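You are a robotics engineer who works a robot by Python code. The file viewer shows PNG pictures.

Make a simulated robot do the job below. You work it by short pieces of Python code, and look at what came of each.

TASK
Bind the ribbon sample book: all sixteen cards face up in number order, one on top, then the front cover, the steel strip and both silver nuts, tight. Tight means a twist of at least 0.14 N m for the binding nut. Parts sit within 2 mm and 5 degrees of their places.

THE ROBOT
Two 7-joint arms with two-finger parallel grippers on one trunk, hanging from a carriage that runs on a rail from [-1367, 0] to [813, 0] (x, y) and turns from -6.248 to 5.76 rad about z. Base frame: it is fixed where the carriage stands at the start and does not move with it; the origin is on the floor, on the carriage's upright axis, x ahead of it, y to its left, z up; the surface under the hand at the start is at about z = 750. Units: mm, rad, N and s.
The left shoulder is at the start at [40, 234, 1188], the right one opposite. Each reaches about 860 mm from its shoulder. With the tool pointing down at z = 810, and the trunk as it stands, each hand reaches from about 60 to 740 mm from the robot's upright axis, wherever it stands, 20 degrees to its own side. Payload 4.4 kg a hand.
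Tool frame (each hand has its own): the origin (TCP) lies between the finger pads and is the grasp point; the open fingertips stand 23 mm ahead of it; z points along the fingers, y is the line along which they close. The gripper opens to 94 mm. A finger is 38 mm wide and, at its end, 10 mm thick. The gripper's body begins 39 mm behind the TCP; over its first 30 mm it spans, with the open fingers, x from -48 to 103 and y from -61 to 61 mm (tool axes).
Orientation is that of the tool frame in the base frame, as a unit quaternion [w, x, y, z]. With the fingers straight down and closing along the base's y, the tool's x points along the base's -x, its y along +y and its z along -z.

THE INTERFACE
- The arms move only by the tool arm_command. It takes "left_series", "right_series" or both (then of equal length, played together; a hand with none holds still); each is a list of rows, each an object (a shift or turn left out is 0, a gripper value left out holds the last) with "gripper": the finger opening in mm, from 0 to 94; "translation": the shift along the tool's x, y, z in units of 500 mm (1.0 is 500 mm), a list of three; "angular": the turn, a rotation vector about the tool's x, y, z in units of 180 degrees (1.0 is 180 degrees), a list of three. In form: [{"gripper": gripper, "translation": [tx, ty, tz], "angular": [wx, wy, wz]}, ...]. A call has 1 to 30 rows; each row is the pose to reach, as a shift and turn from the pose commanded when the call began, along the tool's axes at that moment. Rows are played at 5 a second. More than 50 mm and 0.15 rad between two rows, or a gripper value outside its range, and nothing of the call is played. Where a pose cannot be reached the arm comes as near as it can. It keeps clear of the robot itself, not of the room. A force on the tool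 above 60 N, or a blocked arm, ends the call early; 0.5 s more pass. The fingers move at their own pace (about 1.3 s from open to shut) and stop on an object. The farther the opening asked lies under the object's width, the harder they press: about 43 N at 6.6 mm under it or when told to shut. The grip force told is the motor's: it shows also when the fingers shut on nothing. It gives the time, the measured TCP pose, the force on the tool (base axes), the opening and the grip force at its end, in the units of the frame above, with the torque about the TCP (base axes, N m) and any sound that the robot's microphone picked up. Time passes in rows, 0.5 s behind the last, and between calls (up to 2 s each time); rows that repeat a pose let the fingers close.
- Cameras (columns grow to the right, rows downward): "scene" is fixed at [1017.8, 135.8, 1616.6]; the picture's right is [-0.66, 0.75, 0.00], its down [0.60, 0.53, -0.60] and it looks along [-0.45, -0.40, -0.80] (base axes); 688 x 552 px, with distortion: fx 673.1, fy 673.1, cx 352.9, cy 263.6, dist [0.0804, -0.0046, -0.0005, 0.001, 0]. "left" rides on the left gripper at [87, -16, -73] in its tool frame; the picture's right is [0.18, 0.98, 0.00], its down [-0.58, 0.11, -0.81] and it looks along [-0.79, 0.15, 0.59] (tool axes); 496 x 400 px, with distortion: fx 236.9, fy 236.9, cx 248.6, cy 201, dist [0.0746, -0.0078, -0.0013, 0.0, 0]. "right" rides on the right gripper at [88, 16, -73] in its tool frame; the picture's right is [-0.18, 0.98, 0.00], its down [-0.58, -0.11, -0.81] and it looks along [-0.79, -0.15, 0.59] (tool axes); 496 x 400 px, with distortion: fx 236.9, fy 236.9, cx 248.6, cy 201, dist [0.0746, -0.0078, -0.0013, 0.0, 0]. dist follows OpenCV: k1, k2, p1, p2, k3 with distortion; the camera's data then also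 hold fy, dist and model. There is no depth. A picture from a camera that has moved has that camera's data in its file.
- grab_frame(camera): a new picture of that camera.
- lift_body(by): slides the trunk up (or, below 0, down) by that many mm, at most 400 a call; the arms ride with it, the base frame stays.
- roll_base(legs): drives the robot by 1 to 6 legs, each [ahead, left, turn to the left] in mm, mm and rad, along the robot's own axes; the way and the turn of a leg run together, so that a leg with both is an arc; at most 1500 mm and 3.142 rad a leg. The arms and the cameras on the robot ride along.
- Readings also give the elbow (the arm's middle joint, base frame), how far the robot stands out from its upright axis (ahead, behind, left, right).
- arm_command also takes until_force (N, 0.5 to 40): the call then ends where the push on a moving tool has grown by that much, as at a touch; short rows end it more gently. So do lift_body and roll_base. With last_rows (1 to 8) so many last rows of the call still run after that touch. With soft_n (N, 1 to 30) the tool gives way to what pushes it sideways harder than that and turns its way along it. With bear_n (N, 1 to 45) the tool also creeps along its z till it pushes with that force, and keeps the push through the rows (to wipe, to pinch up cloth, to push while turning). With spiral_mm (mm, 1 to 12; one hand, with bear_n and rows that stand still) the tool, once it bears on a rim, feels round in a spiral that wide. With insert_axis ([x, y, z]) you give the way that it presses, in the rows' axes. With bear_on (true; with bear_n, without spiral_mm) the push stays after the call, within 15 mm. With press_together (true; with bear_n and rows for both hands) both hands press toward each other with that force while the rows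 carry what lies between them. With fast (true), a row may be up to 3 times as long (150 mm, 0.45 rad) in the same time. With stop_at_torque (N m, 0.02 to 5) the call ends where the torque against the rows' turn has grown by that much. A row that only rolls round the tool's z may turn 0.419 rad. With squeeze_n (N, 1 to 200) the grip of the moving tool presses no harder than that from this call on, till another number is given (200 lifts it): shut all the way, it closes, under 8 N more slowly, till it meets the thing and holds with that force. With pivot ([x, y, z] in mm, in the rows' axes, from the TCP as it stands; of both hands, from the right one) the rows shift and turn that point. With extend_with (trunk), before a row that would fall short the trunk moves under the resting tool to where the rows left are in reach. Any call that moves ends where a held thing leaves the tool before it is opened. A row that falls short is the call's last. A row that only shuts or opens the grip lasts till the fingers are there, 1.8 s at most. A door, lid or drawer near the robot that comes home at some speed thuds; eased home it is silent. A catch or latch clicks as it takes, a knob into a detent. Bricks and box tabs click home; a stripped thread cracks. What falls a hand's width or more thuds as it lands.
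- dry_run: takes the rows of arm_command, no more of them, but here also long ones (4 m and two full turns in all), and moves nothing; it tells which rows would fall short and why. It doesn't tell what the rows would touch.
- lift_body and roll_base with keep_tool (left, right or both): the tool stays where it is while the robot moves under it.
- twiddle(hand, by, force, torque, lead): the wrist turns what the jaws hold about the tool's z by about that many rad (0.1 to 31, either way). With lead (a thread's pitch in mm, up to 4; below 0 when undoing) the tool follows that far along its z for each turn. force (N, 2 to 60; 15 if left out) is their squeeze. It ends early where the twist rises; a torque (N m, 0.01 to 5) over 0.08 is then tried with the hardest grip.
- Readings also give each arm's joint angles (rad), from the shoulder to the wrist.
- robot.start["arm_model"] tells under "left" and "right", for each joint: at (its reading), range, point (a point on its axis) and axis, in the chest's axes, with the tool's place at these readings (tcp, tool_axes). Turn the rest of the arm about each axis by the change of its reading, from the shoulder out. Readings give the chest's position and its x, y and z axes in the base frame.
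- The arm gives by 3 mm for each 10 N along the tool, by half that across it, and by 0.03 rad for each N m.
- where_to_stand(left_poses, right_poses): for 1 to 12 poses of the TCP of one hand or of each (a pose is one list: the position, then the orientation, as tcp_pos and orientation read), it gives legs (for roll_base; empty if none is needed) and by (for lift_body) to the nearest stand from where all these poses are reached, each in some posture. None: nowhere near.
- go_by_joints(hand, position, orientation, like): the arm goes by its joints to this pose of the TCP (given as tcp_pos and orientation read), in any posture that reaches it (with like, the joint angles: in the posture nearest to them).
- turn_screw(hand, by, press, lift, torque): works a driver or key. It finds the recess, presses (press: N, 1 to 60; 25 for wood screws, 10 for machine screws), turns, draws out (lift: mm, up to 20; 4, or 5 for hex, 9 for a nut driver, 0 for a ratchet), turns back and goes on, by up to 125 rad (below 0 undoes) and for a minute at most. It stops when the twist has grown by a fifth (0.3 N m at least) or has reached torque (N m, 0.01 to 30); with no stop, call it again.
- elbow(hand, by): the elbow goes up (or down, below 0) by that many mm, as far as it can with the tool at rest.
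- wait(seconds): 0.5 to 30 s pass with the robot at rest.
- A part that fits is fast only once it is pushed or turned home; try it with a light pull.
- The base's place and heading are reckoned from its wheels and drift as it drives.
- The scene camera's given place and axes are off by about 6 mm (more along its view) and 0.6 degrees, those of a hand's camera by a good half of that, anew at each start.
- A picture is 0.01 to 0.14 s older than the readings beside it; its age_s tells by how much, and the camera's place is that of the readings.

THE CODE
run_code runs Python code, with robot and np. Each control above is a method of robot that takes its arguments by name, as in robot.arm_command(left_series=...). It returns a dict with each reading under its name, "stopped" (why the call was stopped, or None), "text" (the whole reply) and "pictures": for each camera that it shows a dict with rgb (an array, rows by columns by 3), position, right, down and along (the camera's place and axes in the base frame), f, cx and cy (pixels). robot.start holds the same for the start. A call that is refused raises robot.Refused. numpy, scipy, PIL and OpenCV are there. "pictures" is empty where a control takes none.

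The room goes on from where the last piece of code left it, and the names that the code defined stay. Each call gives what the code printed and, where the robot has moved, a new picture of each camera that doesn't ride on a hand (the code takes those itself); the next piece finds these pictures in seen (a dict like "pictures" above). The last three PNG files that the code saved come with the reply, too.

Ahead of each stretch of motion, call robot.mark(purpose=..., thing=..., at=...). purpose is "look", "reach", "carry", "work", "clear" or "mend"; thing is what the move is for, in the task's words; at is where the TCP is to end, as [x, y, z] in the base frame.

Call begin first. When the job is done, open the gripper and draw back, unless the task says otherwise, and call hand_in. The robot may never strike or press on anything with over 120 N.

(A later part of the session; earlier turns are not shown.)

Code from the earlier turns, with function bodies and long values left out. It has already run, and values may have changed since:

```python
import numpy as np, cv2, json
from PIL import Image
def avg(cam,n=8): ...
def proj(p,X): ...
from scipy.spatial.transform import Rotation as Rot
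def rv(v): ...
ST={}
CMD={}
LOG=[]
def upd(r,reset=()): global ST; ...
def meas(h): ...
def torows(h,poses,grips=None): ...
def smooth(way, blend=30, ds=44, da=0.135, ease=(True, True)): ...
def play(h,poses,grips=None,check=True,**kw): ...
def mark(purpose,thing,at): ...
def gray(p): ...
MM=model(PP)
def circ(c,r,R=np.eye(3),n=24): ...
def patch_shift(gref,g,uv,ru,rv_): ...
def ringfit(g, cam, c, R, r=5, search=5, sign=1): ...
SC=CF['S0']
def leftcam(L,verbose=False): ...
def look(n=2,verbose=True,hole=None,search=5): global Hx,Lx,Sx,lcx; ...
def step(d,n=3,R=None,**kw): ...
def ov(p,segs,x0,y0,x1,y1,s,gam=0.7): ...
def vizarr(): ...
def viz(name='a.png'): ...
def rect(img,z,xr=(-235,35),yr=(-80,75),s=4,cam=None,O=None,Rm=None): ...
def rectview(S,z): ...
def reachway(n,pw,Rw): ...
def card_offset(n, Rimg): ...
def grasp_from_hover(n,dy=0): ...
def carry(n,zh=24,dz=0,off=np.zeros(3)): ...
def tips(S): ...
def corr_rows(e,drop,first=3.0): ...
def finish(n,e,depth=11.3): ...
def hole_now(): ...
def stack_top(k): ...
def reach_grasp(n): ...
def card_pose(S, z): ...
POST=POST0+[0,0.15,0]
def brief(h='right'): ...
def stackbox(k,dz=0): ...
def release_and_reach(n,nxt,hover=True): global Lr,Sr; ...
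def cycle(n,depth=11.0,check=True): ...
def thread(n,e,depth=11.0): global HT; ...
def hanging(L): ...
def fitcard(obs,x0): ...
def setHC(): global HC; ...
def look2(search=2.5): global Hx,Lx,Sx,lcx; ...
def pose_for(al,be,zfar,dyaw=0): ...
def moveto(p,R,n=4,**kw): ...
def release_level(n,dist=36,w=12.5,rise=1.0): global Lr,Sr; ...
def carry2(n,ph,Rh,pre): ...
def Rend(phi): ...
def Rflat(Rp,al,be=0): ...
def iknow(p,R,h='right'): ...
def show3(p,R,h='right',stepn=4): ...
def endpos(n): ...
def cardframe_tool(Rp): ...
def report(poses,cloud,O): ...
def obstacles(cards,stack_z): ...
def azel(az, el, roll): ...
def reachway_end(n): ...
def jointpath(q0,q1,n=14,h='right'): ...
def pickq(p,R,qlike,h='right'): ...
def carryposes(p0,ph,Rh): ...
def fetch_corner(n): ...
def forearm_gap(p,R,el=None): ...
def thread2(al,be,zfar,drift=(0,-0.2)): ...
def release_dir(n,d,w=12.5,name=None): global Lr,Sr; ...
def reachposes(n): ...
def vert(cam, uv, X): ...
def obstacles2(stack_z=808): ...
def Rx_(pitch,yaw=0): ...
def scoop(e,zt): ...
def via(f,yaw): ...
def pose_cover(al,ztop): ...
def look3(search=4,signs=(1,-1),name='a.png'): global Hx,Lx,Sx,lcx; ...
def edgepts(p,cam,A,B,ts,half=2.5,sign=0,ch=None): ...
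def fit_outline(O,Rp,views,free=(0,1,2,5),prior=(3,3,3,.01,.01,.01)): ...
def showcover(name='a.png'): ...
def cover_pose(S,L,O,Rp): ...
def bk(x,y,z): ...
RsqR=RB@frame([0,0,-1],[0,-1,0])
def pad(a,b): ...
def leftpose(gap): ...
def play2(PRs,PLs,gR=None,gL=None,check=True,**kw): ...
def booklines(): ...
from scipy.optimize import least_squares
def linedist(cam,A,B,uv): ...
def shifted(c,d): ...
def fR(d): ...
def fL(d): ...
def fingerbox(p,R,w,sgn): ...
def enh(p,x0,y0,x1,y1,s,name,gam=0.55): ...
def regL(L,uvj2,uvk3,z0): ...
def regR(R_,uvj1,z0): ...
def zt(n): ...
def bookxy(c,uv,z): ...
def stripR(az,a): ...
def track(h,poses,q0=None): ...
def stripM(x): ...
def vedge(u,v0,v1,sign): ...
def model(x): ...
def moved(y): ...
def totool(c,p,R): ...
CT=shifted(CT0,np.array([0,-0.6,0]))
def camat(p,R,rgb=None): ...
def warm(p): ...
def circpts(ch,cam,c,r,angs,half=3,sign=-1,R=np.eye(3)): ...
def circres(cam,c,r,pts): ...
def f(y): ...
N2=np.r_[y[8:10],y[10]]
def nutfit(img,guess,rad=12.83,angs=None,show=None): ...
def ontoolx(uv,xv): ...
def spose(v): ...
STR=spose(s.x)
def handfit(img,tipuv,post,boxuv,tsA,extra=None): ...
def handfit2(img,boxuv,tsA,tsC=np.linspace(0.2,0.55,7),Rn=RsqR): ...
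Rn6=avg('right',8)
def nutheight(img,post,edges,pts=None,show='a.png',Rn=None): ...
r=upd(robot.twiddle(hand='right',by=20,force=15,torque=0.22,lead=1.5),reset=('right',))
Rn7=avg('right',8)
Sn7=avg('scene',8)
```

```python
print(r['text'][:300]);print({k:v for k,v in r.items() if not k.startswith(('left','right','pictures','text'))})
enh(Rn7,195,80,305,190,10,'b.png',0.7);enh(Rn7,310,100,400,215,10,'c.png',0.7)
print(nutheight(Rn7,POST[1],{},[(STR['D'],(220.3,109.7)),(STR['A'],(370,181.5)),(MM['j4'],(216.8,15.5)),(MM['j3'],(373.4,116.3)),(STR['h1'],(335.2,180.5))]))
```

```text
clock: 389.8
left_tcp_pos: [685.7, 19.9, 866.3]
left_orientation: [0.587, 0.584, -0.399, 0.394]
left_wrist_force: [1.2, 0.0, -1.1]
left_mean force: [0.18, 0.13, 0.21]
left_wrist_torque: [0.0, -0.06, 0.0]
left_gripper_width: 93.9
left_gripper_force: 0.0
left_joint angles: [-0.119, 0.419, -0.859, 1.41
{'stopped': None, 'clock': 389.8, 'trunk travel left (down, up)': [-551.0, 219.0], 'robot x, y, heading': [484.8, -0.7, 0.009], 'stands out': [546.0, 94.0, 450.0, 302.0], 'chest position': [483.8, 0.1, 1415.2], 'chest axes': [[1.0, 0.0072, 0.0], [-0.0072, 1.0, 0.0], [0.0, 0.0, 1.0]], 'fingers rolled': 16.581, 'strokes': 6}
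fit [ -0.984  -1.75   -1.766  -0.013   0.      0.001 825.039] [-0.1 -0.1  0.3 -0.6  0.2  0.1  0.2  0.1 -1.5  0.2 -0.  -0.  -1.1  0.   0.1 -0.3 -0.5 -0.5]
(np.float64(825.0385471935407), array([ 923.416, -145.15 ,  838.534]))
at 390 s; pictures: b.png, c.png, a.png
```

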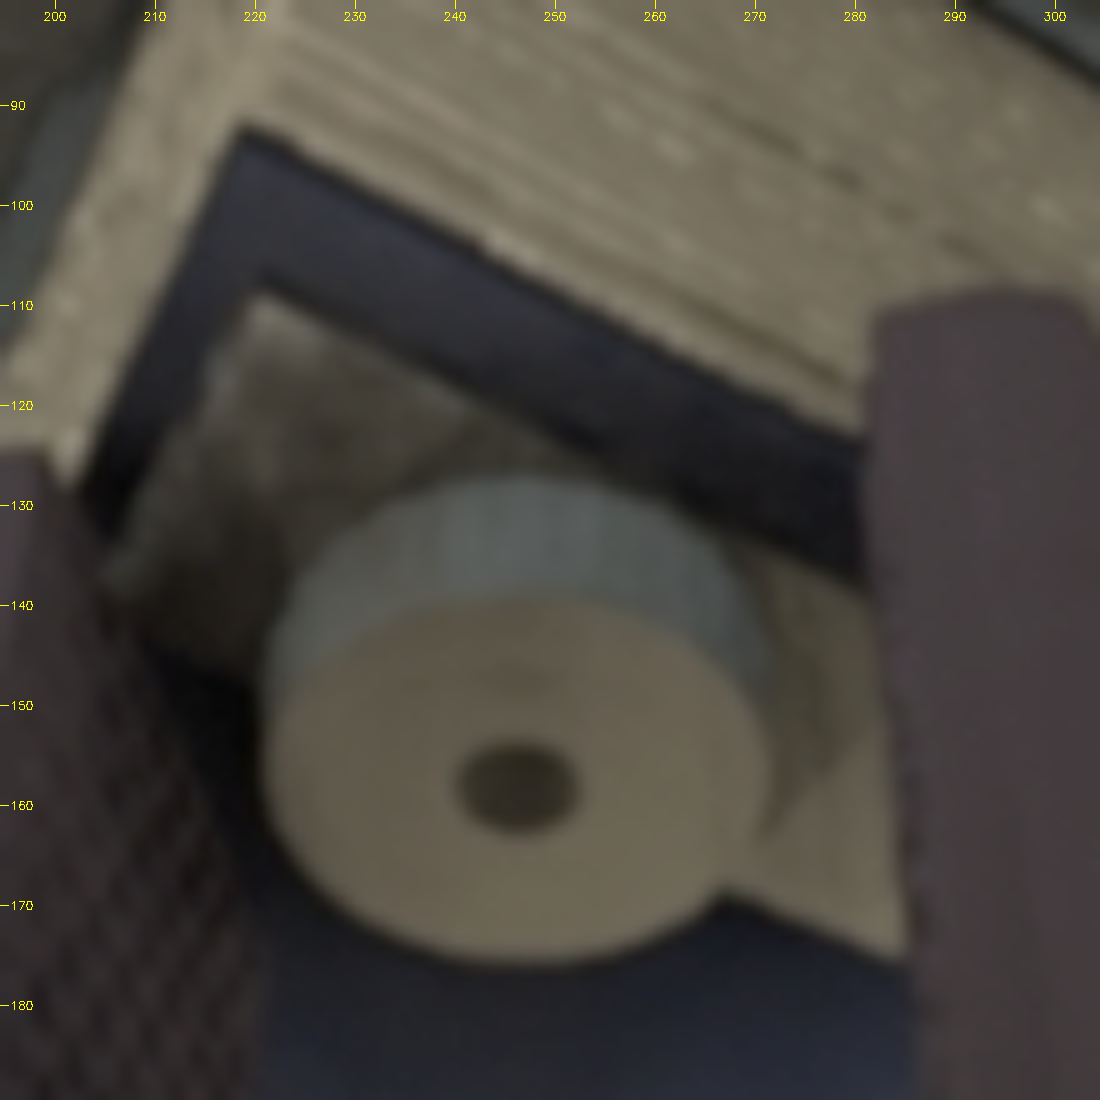

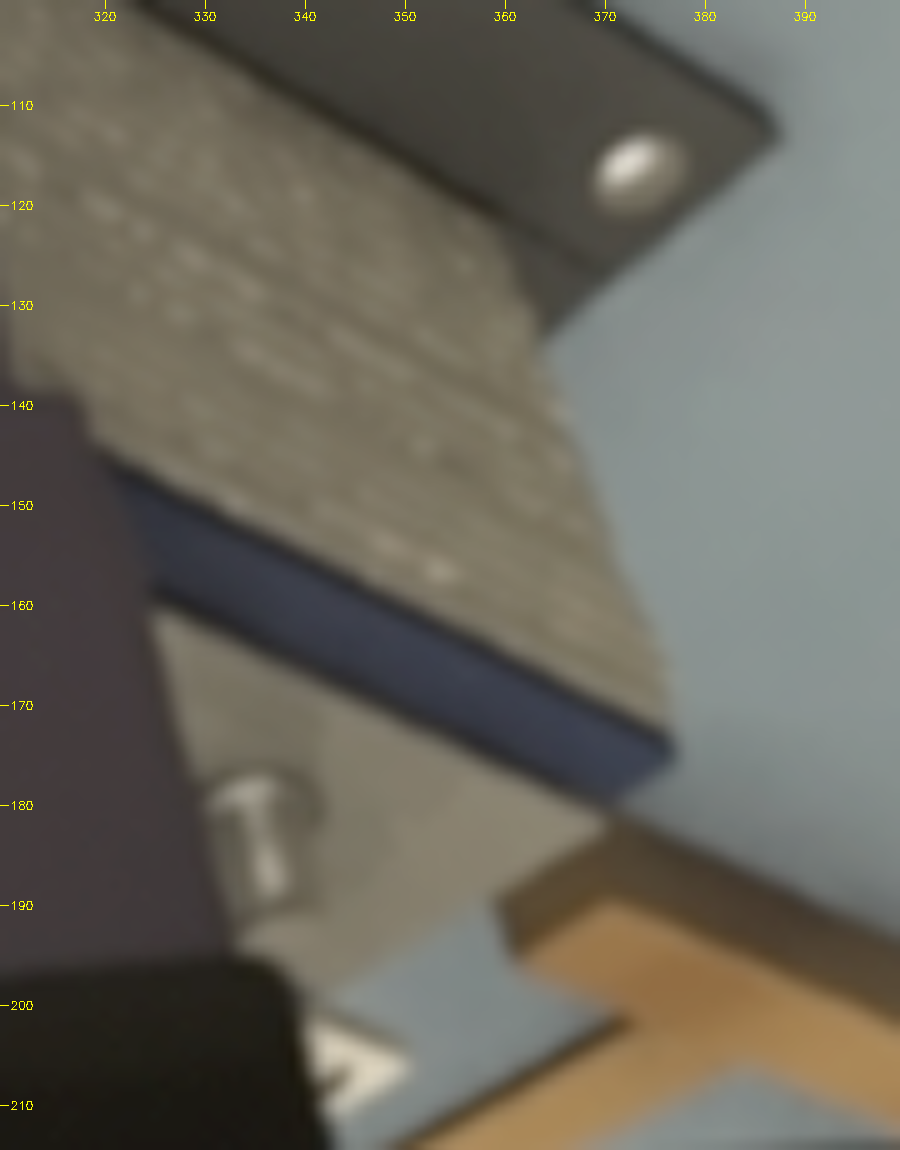

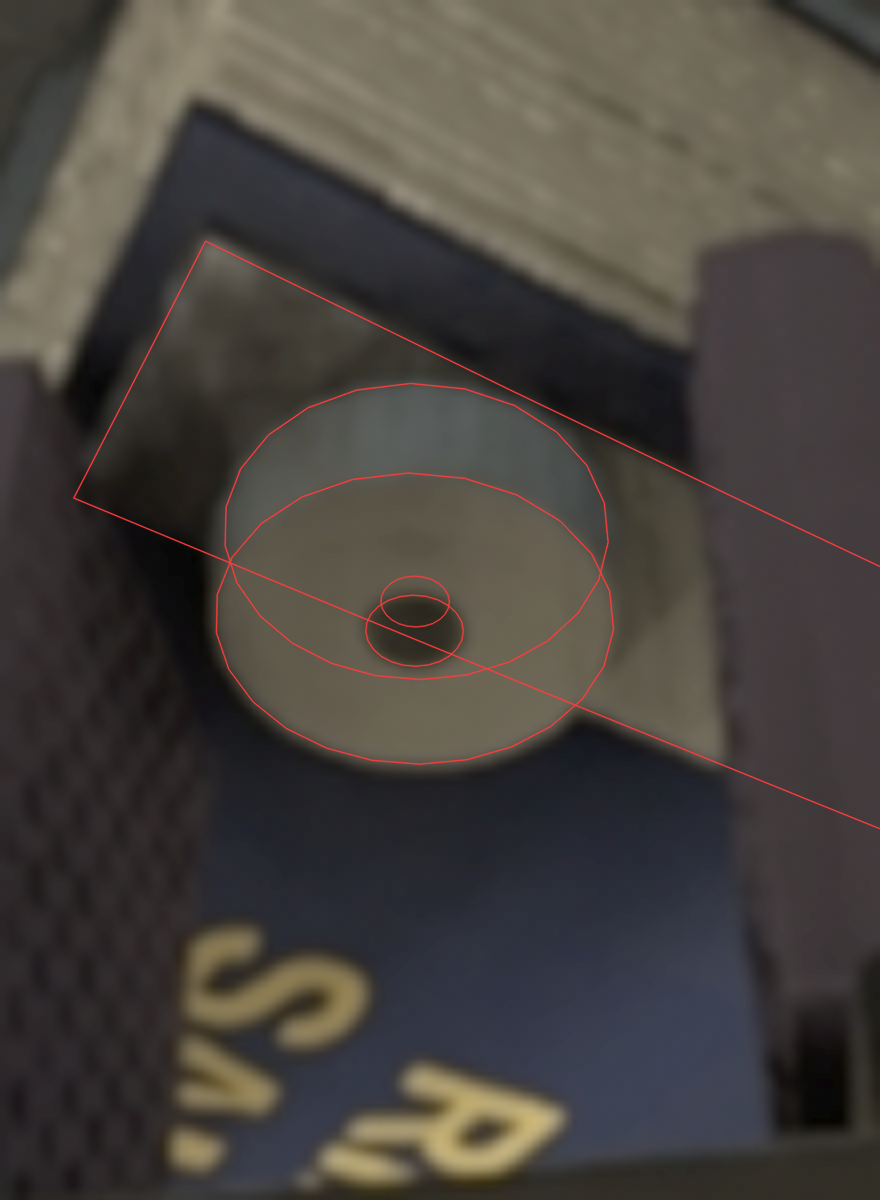

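```python
mark('work','silver nut',np.r_[POST[1][:2],838])
r=upd(robot.twiddle(hand='right',by=12,force=15,torque=0.22,lead=1.0),reset=('right',))
print({k:v for k,v in r.items() if not k.startswith(('left','pictures','text'))});print(r['text'][:120]);print(r['text'][-300:])
Rn8=avg('right',8);Sn8=avg('scene',8)
enh(Rn8,100,0,400,240,4,'r.png',0.7)
Image.fromarray(rectview(dict(SC,rgb=Sn8['rgb']),809.7)).save('s1.png')
```

```text
{'stopped': None, 'clock': 448.4, 'right_tcp_pos': [924.5, -143.4, 840.4], 'right_orientation': [-0.01, 0.813, 0.583, 0.006], 'right_wrist_force': [0.1, 0.5, -0.8], 'right_mean force': [0.1, -0.38, -0.21], 'right_wrist_torque': [-0.02, -0.01, 0.04], 'right_gripper_width': 38.3, 'right_gripper_force': 0.1, 'right_joint angles': [0.126, -0.119, -0.079, 1.381, -0.087, -1.515, 2.004], 'right_elbow': [600.3, -183.7, 1050.5], 'trunk travel left (down, up)': [-551.0, 219.0], 'robot x, y, heading': [484.8, -0.7, 0.009], 'stands out': [507.0, 94.0, 449.0, 298.0], 'chest position': [483.8, -0.7, 1414.9], 'chest axes': [[1.0, 0.0072, 0.0], [-0.0072, 1.0, 0.0], [0.0, 0.0, 1.0]], 'fingers rolled': 12.008, 'strokes': 5}
clock: 448.4
left_tcp_pos: [685.7, 19.9, 866.3]
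left_orientation: [0.587, 0.584, -0.399, 0.394]
left_wrist_force: [-0.8,
lbow: [600.3, -183.7, 1050.5]
trunk travel left (down, up): [-551.0, 219.0]
robot x, y, heading: [484.8, -0.7, 0.009]
stands out: [507.0, 94.0, 449.0, 298.0]
chest position: [483.8, -0.7, 1414.9]
chest axes: [[1.0, 0.0072, 0.0], [-0.0072, 1.0, 0.0], [0.0, 0.0, 1.0]]
fingers rolled: 12.008
strokes: 5
at 448 s; pictures: scene, r.png, s1.png
```

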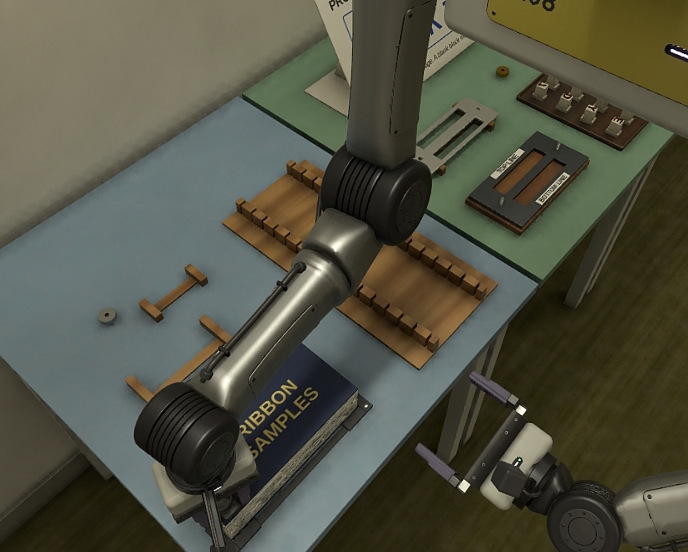

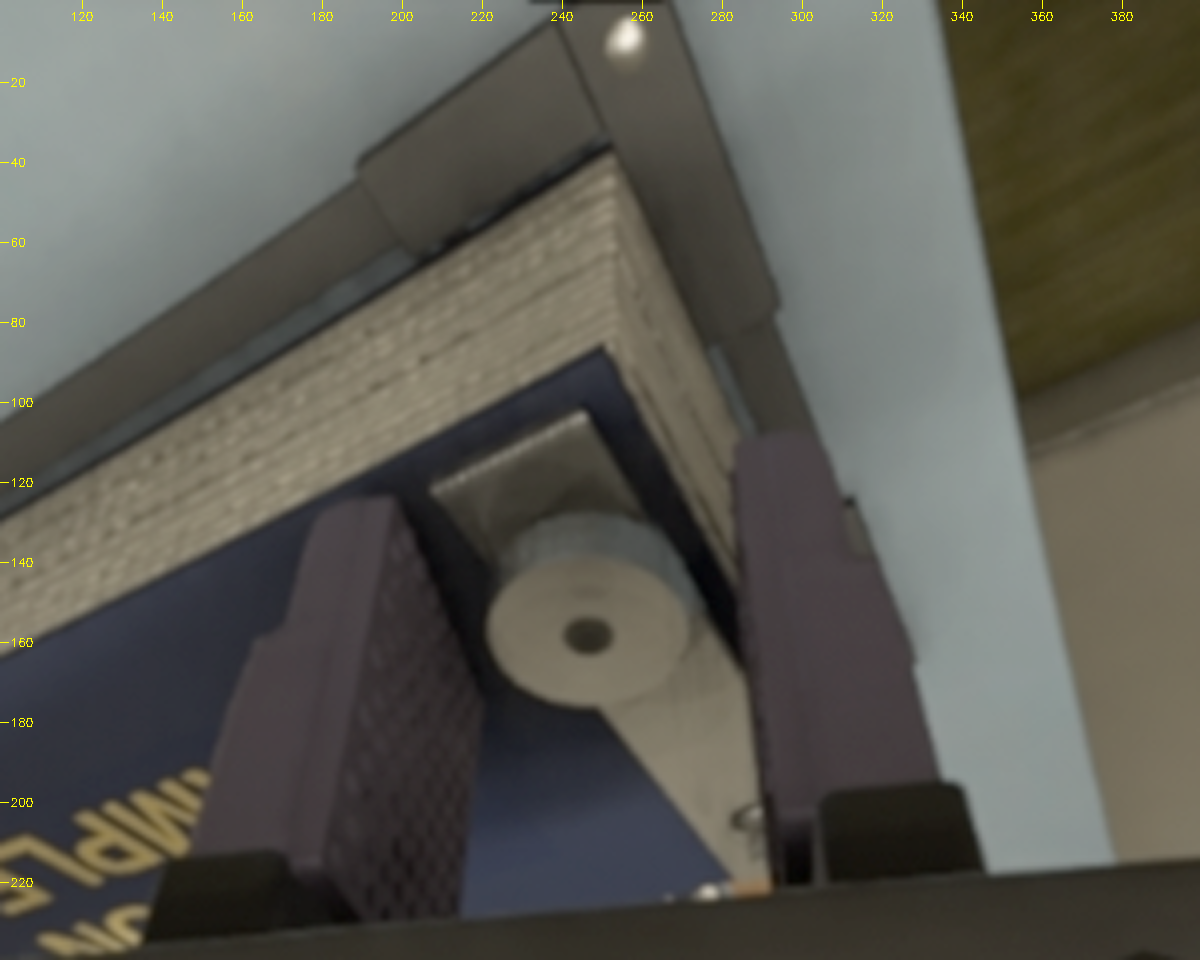

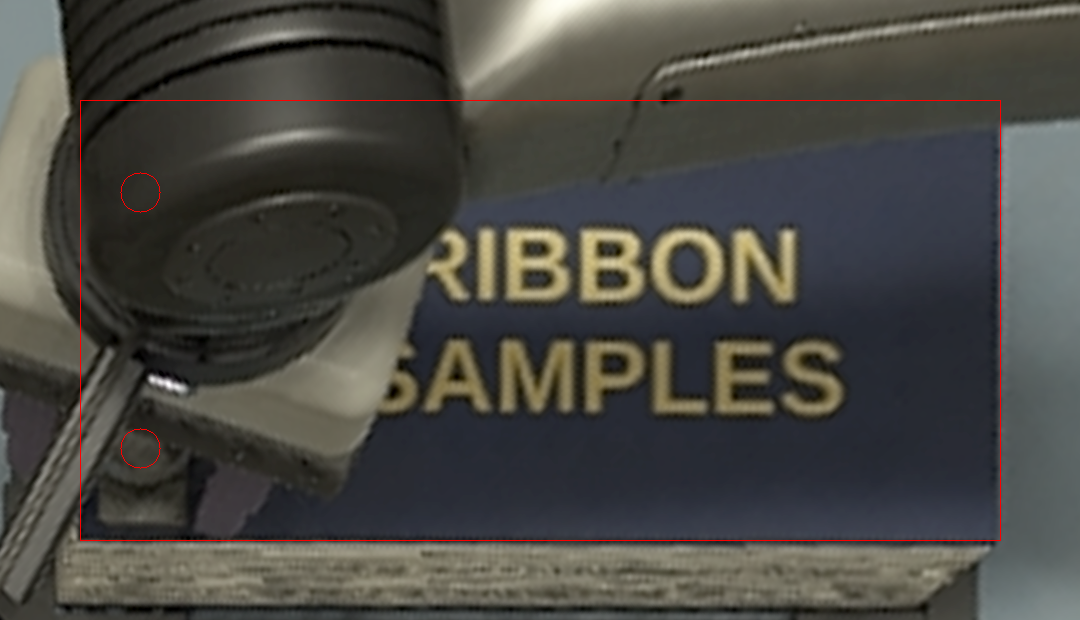

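```python
enh(Rn8,195,75,305,190,10,'b.png',0.7)
print(nutheight(Rn8,POST[1],{'BC':np.r_[np.linspace(0.2,0.45,4)],'DA':np.linspace(0.02,0.18,4),'CD':np.linspace(0.2,0.8,4)},[(STR['D'],(245.5,102.3)),(STR['C'],(207.3,122)),(MM['j4'],(255.8,9.5))]))
print([ (l.get('clock'),l.get('right_tcp_pos'),l.get('right_wrist_torque'),l.get('sound')) for l in LOG[-5:]])
```

```text
fit [ -0.529  -2.371  -1.581  -0.018  -0.006   0.    825.569] [-0.4 -0.4 -0.3 -0.3  0.1  0.  -0.   0.2 -0.1 -0.1 -0.1 -0.1 -0.  -0.2 -0.6  0.   0.6  0.3 -0.3 -0.  -1.4 -0.5  0.  -0.1 -0.6 -0.4]
(np.float64(825.5685751652567), array([ 923.971, -145.771,  838.819]))
[(281.4, [923.2, -143.3, 864.3], [-0.01, -0.01, 0.0], None), (283.6, [924.3, -145.5, 844.0], [-0.02, 0.04, -0.03], None), (325.2, [925.3, -144.8, 842.5], [-0.04, -0.03, 0.0], None), (389.8, [924.4, -143.4, 840.3], [0.01, 0.01, -0.01], None), (448.4, [924.5, -143.4, 840.4], [-0.02, -0.01, 0.04], None)]
at 448 s; pictures: b.png, a.png
```

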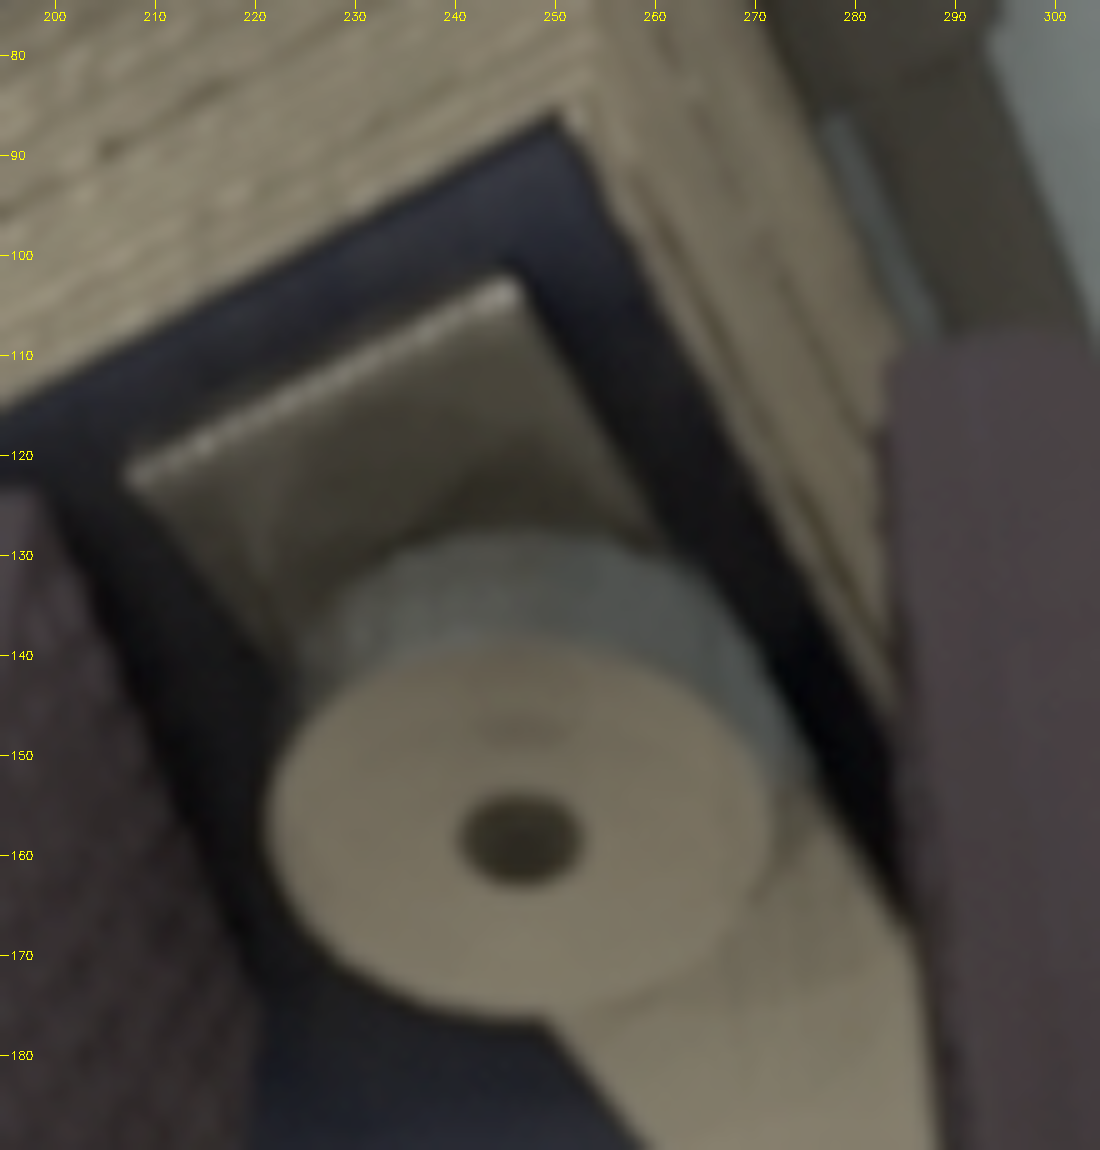

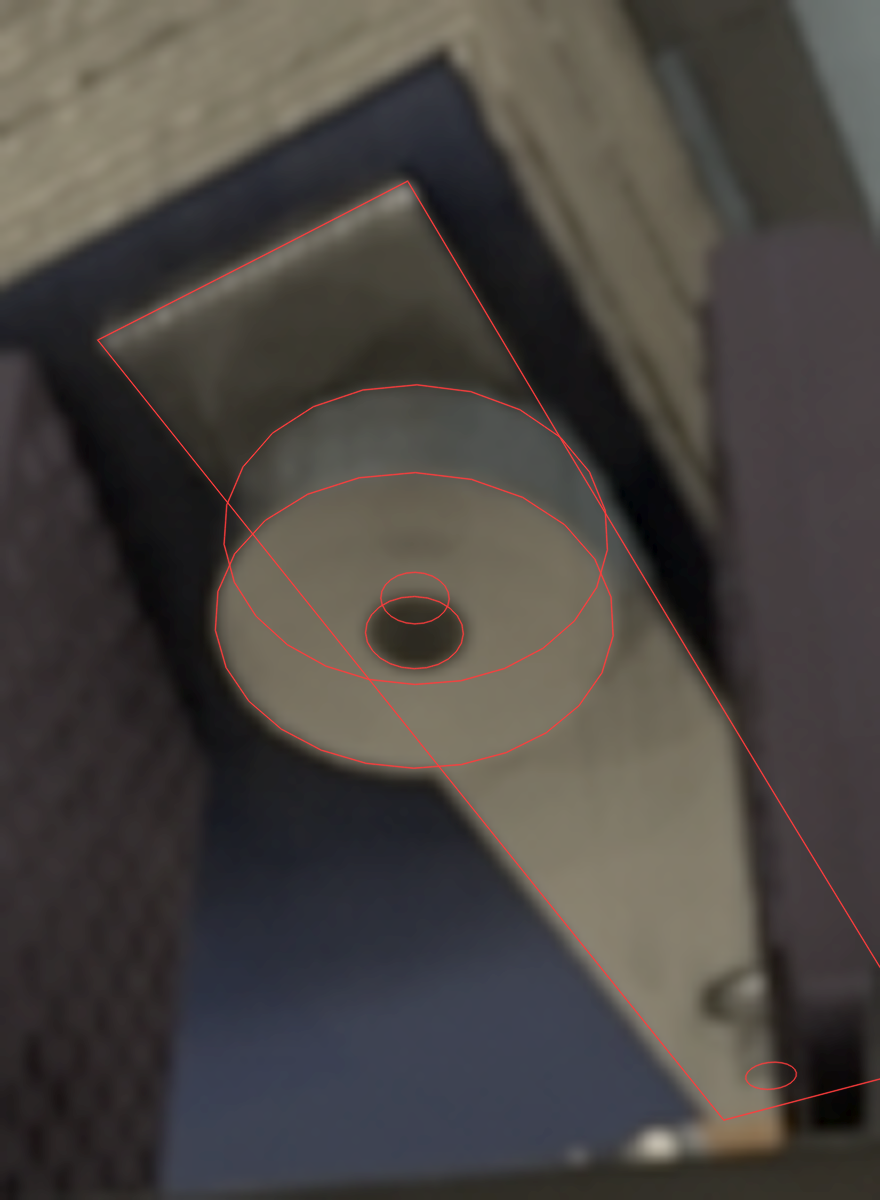

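```python
print({k for l in LOG for k in l if not k.startswith(('left','right'))})
CMD['right']=meas('right');p0,R0=CMD['right']
mark('work','silver nut',p0)
r=play('right',[(p0,R0)],[0],check=False,squeeze_n=40);brief()
P=[(p0,R0@rv([0,0,0.012*i])) for i in range(1,31)]
r=play('right',P,check=False,stop_at_torque=0.2);brief()
print(r['text'][r['text'].find('right_tcp'):]);print(r['stopped'])
print('turned',Rot.from_matrix(R0.T@meas('right')[1]).as_rotvec())
```

```text
{'clock', 'stopped in row 8 (right hand)', 'chest position', 'arm_model', 'strokes', 'robot x, y, heading', 'fingers rolled', 'stopped in row 6 (right hand)', 'trunk travel left (down, up)', 'stands out', 'chest axes', 'stopped'}
t=449.4 stop=None p=[ 924.5 -143.5  840.4] err=[ 0.  -0.1  0. ] w=23.6 gf=42.6 F=[0.1, -0.2, 0.2] T=[0.01, -0.03, 0.04] el=[600.3, -183.7, 1050.5] 
t=450.4 stop=stopped in row 3 (right hand): the torque grew by the amount asked; the commanded pose is now the measured one p=[ 924.5 -143.5  840.4] err=[0. 0. 0.] w=23.6 gf=43.0 F=[0.0, 0.9, -0.3] T=[0.02, -0.02, -0.13] el=[601.3, -182.9, 1048.8] {'stopped in row 3 (right hand)': 'the torque grew by the amount asked; the commanded pose is now the measured one'}
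right_tcp_pos: [924.5, -143.5, 840.4]
right_orientation: [-0.01, 0.817, 0.576, 0.006]
right_wrist_force: [0.0, 0.9, -0.3]
right_wrist_torque: [0.02, -0.02, -0.13]
right_gripper_width: 23.6
right_gripper_force: 43.0
right_joint angles: [0.126, -0.122, -0.073, 1.382, -0.091, -1.515, 2.014]
right_elbow: [601.3, -182.9, 1048.8]
right joints allow a turn about the tool's z of: [0.349, -6.109]
trunk travel left (down, up): [-552.0, 218.0]
robot x, y, heading: [484.8, -0.7, 0.009]
stands out: [509.0, 94.0, 449.0, 298.0]
chest position: [483.8, -0.6, 1414.9]
chest axes: [[1.0, 0.0072, 0.0], [-0.0072, 1.0, 0.0], [0.0, 0.0, 1.0]]
stopped in row 3 (right hand): the torque grew by the amount asked; the commanded pose is now the measured one
stopped in row 3 (right hand): the torque grew by the amount asked; the commanded pose is now the measured one
turned [-0.     0.     0.016]
at 450 s; pictures: scene
```

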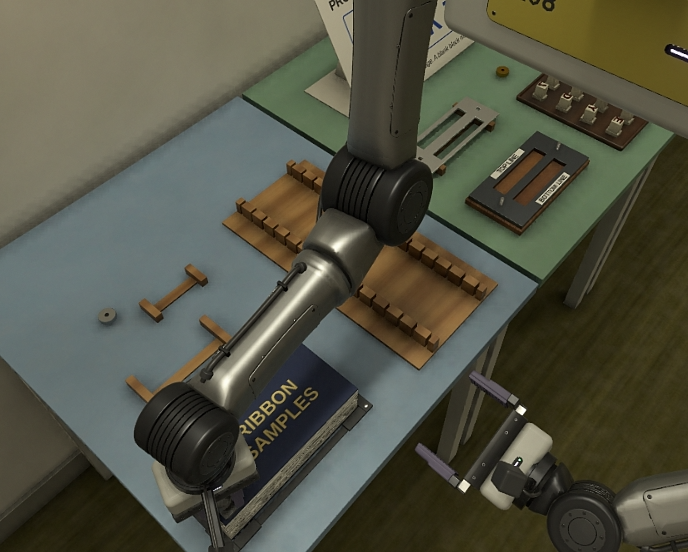

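```python
g=[robot.grab_frame(camera='right') for i in range(12)]
print(g[0].keys())
if 'right_wrist_torque' in g[0]:
    T=np.array([x['right_wrist_torque'] for x in g]);print(T[:,2],T.mean(0),[x['clock'] for x in g])
print(g[0]['text'])
Rn9=avg('right',8);enh(Rn9,100,0,400,240,4,'r.png',0.7)
```

```text
dict_keys(['stopped', 'text', 'taken', 'pictures'])
taken
at 450 s; pictures: r.png
```

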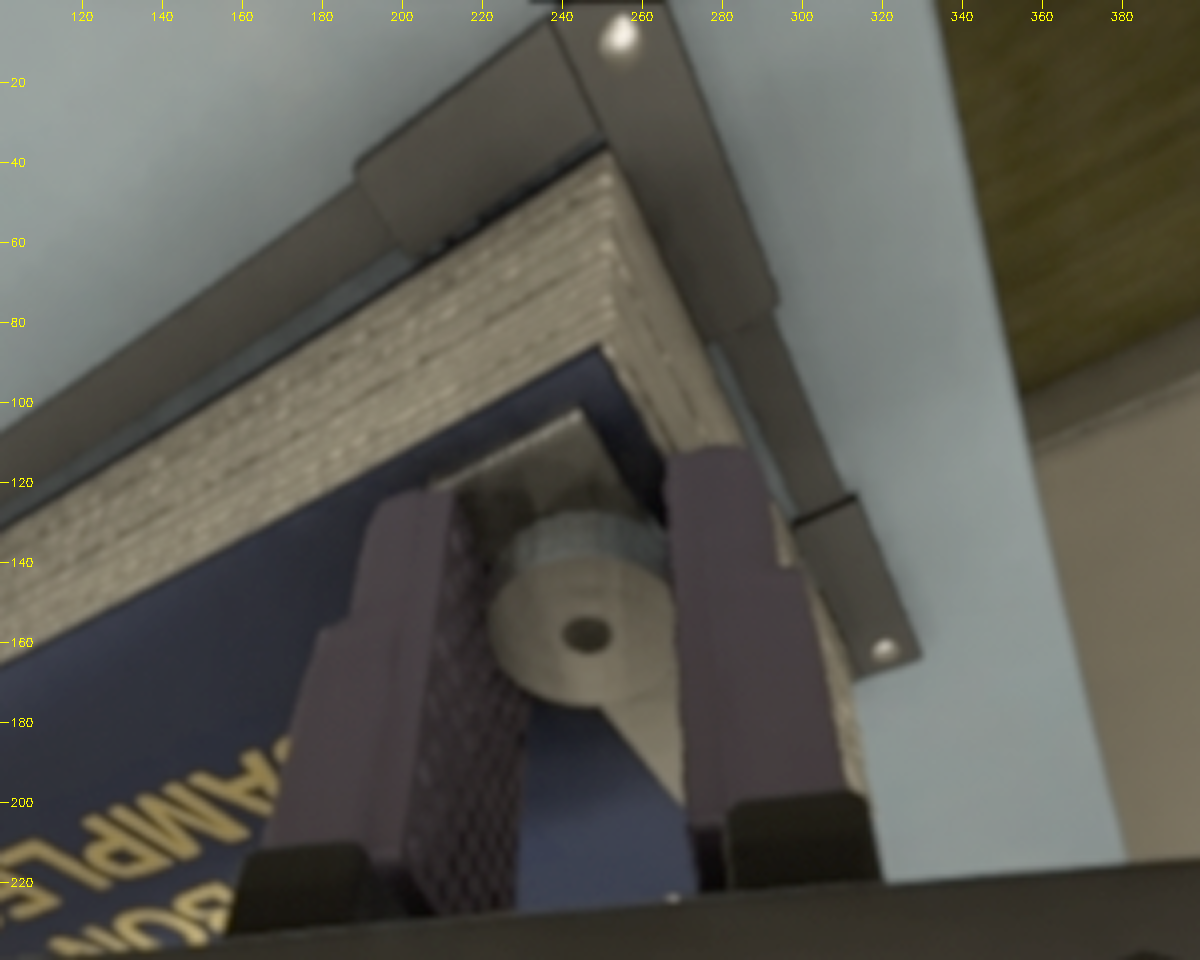

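```python
p0,R0=CMD['right']
r=play('right',[(p0,R0@rv([0,0,a])) for a in(0.004,0.008,0.012,0.012)],check=False);brief()
print('turned',Rot.from_matrix(R0.T@meas('right')[1]).as_rotvec(),ST['right_joint angles'])
print(r['text'][r['text'].find('right_tcp'):][:330])
```

```text
t=451.3 stop=None p=[ 924.5 -143.5  840.4] err=[0. 0. 0.] w=23.6 gf=43.2 F=[0.1, -1.2, 1.1] T=[0.0, -0.02, 0.0] el=[601.3, -182.9, 1048.8] 
turned [0. 0. 0.] [0.126, -0.124, -0.073, 1.382, -0.091, -1.513, 2.014]
right_tcp_pos: [924.5, -143.5, 840.4]
right_orientation: [-0.01, 0.817, 0.576, 0.006]
right_wrist_force: [0.1, -1.2, 1.1]
right_wrist_torque: [0.0, -0.02, 0.0]
right_gripper_width: 23.6
right_gripper_force: 43.2
right_joint angles: [0.126, -0.124, -0.073, 1.382, -0.091, -1.513, 2.014]
right_elbow: [601.3, -182.9, 1048.8]
right j
at 451 s; pictures: scene
```

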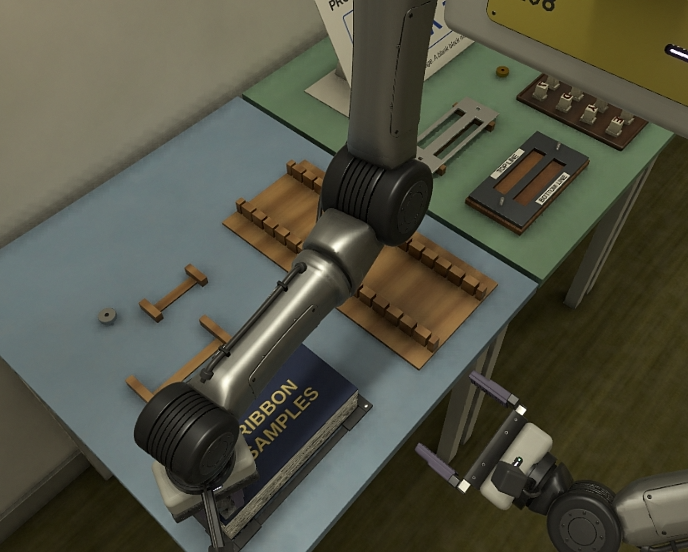

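```python
p0,R0=CMD['right'];Rm0=meas('right')[1]
r=play('right',[(p0,R0@rv([0,0,a])) for a in(0.005,0.01,0.015,0.02,0.024,0.024)],check=False,stop_at_torque=0.32);brief()
print('turned',Rot.from_matrix(Rm0.T@meas('right')[1]).as_rotvec(),ST['right_joint angles'])
Rn10=avg('right',8)
def tmatch(a,b,x0,y0,x1,y1):
    A=gray(a)[y0:y1,x0:x1].astype(np.float32);B=gray(b)[y0:y1,x0:x1].astype(np.float32)
    W=np.eye(2,3,dtype=np.float32);_,W=cv2.findTransformECC(A,B,W,cv2.MOTION_TRANSLATION);return W[:,2]
print(tmatch(Rn8,Rn9,240,2,272,22),tmatch(Rn9,Rn10,240,2,272,22))
```

```text
t=453.4 stop=None p=[ 924.5 -143.5  840.4] err=[0. 0. 0.] w=23.6 gf=42.9 F=[0.3, -0.3, -0.1] T=[0.0, -0.03, 0.25] el=[599.1, -182.4, 1052.5] 
turned [-0.003  0.001  0.013] [0.124, -0.127, -0.07, 1.382, -0.096, -1.513, 2.025]
[-1.314 -0.505] [-1.223 -0.11 ]
at 453 s; pictures: scene
```

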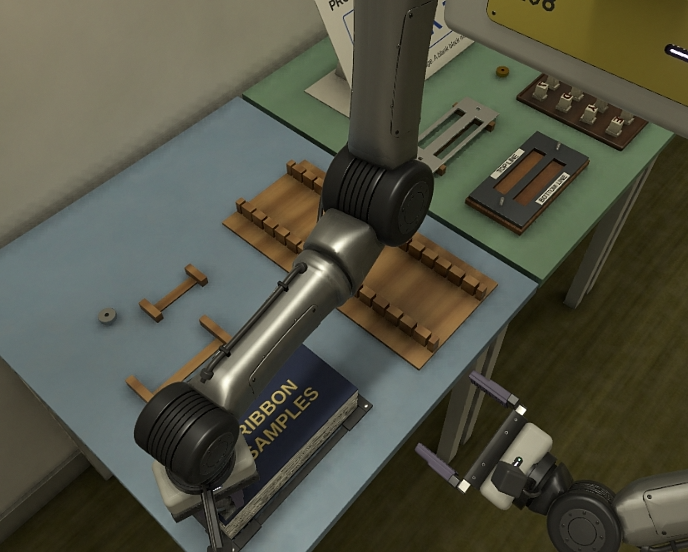

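```python
def Raz(az):
    x=np.array([np.cos(az),np.sin(az),0]);z=np.array([0,0,-1.]);return np.c_[x,np.cross(z,x),z]
print(Raz(np.radians(270)-0.006)-RsqR)
p0,R0=CMD['right'];az0=np.arctan2(R0[1,0],R0[0,0]);print(np.degrees(az0),R0[:,2])
azN=np.radians(172)
hn=np.array([N2[0]+1,N2[1]+1.3,793.])
way=[(p0+[0,0,24],R0),(np.array([905,-255,866.]),Raz(az0+0.36*(azN-az0))),(hn+[8,40,32],Raz(azN-0.12)),(hn,Raz(azN))]
PRn,idx=smooth([CMD['right']]+way,16,42,0.14)
for (q,E),(p,R) in zip(track('right',PRn),PRn):print(p.round(),q.round(2),E.round())
print(robot.dry_run(right_series=torows('right',PRn,None))['text'][:200])
```

```text
[[ 0. -0.  0.]
 [-0. -0.  0.]
 [ 0.  0.  0.]]
68.3002995351791 [-0.002  0.023 -1.   ]
[ 924. -144.  854.] [ 0.12 -0.14 -0.07  1.43 -0.1  -1.56  2.04] [ 601. -181. 1051.]
[ 922. -157.  865.] [ 0.11 -0.1  -0.08  1.48 -0.07 -1.6   1.96] [ 598. -194. 1048.]
[ 918. -180.  865.] [ 0.1  -0.04 -0.09  1.5  -0.02 -1.61  1.84] [ 594. -216. 1046.]
[ 914. -203.  865.] [ 0.09  0.02 -0.1   1.53  0.04 -1.61  1.71] [ 590. -240. 1045.]
[ 910. -226.  866.] [ 0.08  0.09 -0.12  1.54  0.1  -1.61  1.59] [ 586. -263. 1045.]
[ 906. -249.  866.] [ 0.07  0.15 -0.13  1.56  0.16 -1.61  1.46] [ 582. -287. 1047.]
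[ 900. -274.  862.] [ 0.05  0.22 -0.13  1.56  0.22 -1.58  1.33] [ 576. -312. 1051.]
[ 893. -300.  857.] [ 0.04  0.29 -0.14  1.55  0.29 -1.55  1.2 ] [ 570. -336. 1056.]
[ 887. -326.  851.] [ 0.02  0.35 -0.15  1.54  0.35 -1.51  1.06] [ 565. -359. 1062.]
[ 880. -352.  846.] [ 0.01  0.42 -0.16  1.52  0.41 -1.47  0.92] [ 561. -381. 1071.]
[ 874. -378.  841.] [-0.    0.48 -0.17  1.49  0.47 -1.42  0.78] [ 557. -402. 1080.]
[ 867. -404.  835.] [-0.01  0.53 -0.18  1.46  0.53 -1.37  0.63] [ 554. -421. 1089.]
[ 860. -430.  830.] [-0.02  0.59 -0.19  1.41  0.59 -1.32  0.47] [ 552. -437. 1100.]
[ 854. -455.  823.] [-0.02  0.63 -0.21  1.36  0.65 -1.26  0.31] [ 551. -451. 1109.]
[ 850. -477.  808.] [-0.01  0.65 -0.22  1.27  0.68 -1.19  0.19] [ 556. -455. 1112.]
[ 847. -490.  797.] [ 0.01  0.65 -0.23  1.2   0.71 -1.15  0.11] [ 560. -456. 1113.]
[ 846. -495.  793.] [ 0.02  0.65 -0.23  1.17  0.71 -1.14  0.07] [ 563. -456. 1113.]
every row is in reach
at 453 s; pictures: scene
```

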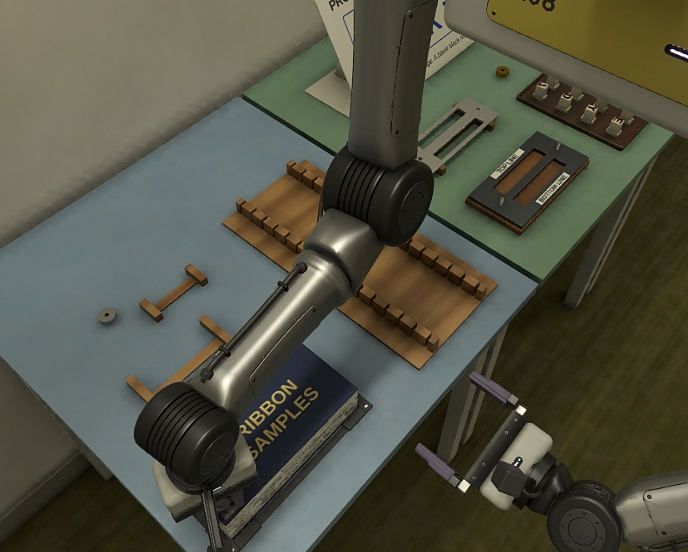

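```python
p0,R0=CMD['right']
mark('clear','silver nut',p0+[0,0,24])
r=play('right',[(p0,R0)],[36],check=False);brief()
mark('reach','silver nut',np.r_[N2[:2],793])
r=play('right',PRn);brief();print(meas('right')[1],ST['right_joint angles'])
Rm1=avg('right',8);Sm1=avg('scene',10)
enh(Rm1,0,0,496,300,2.5 and 3,'r.png',0.7) 
enh(Sm1,150,430,260,552,10,'s.png',0.8)
Image.fromarray(rectview(dict(SC,rgb=Sm1['rgb']),809.7)).save('s1.png')
```

```text
t=454.2 stop=None p=[ 924.4 -143.5  840.4] err=[-0.1  0.   0. ] w=35.7 gf=0.1 F=[0.4, 0.1, -0.4] T=[0.01, -0.01, -0.02] el=[600.6, -181.7, 1049.9] 
t=458.1 stop=None p=[ 847.5 -496.5  794.2] err=[ 1.572 -1.157  1.2  ] w=35.7 gf=0.2 F=[-0.1, -0.5, -0.1] T=[0.01, -0.06, 0.03] el=[565.1, -455.8, 1113.4] 
[[-0.992  0.128  0.006]
 [ 0.128  0.992 -0.   ]
 [-0.006  0.    -1.   ]] [0.019, 0.649, -0.222, 1.169, 0.71, -1.134, 0.056]
at 458 s; pictures: scene, r.png, s.png, s1.png
```

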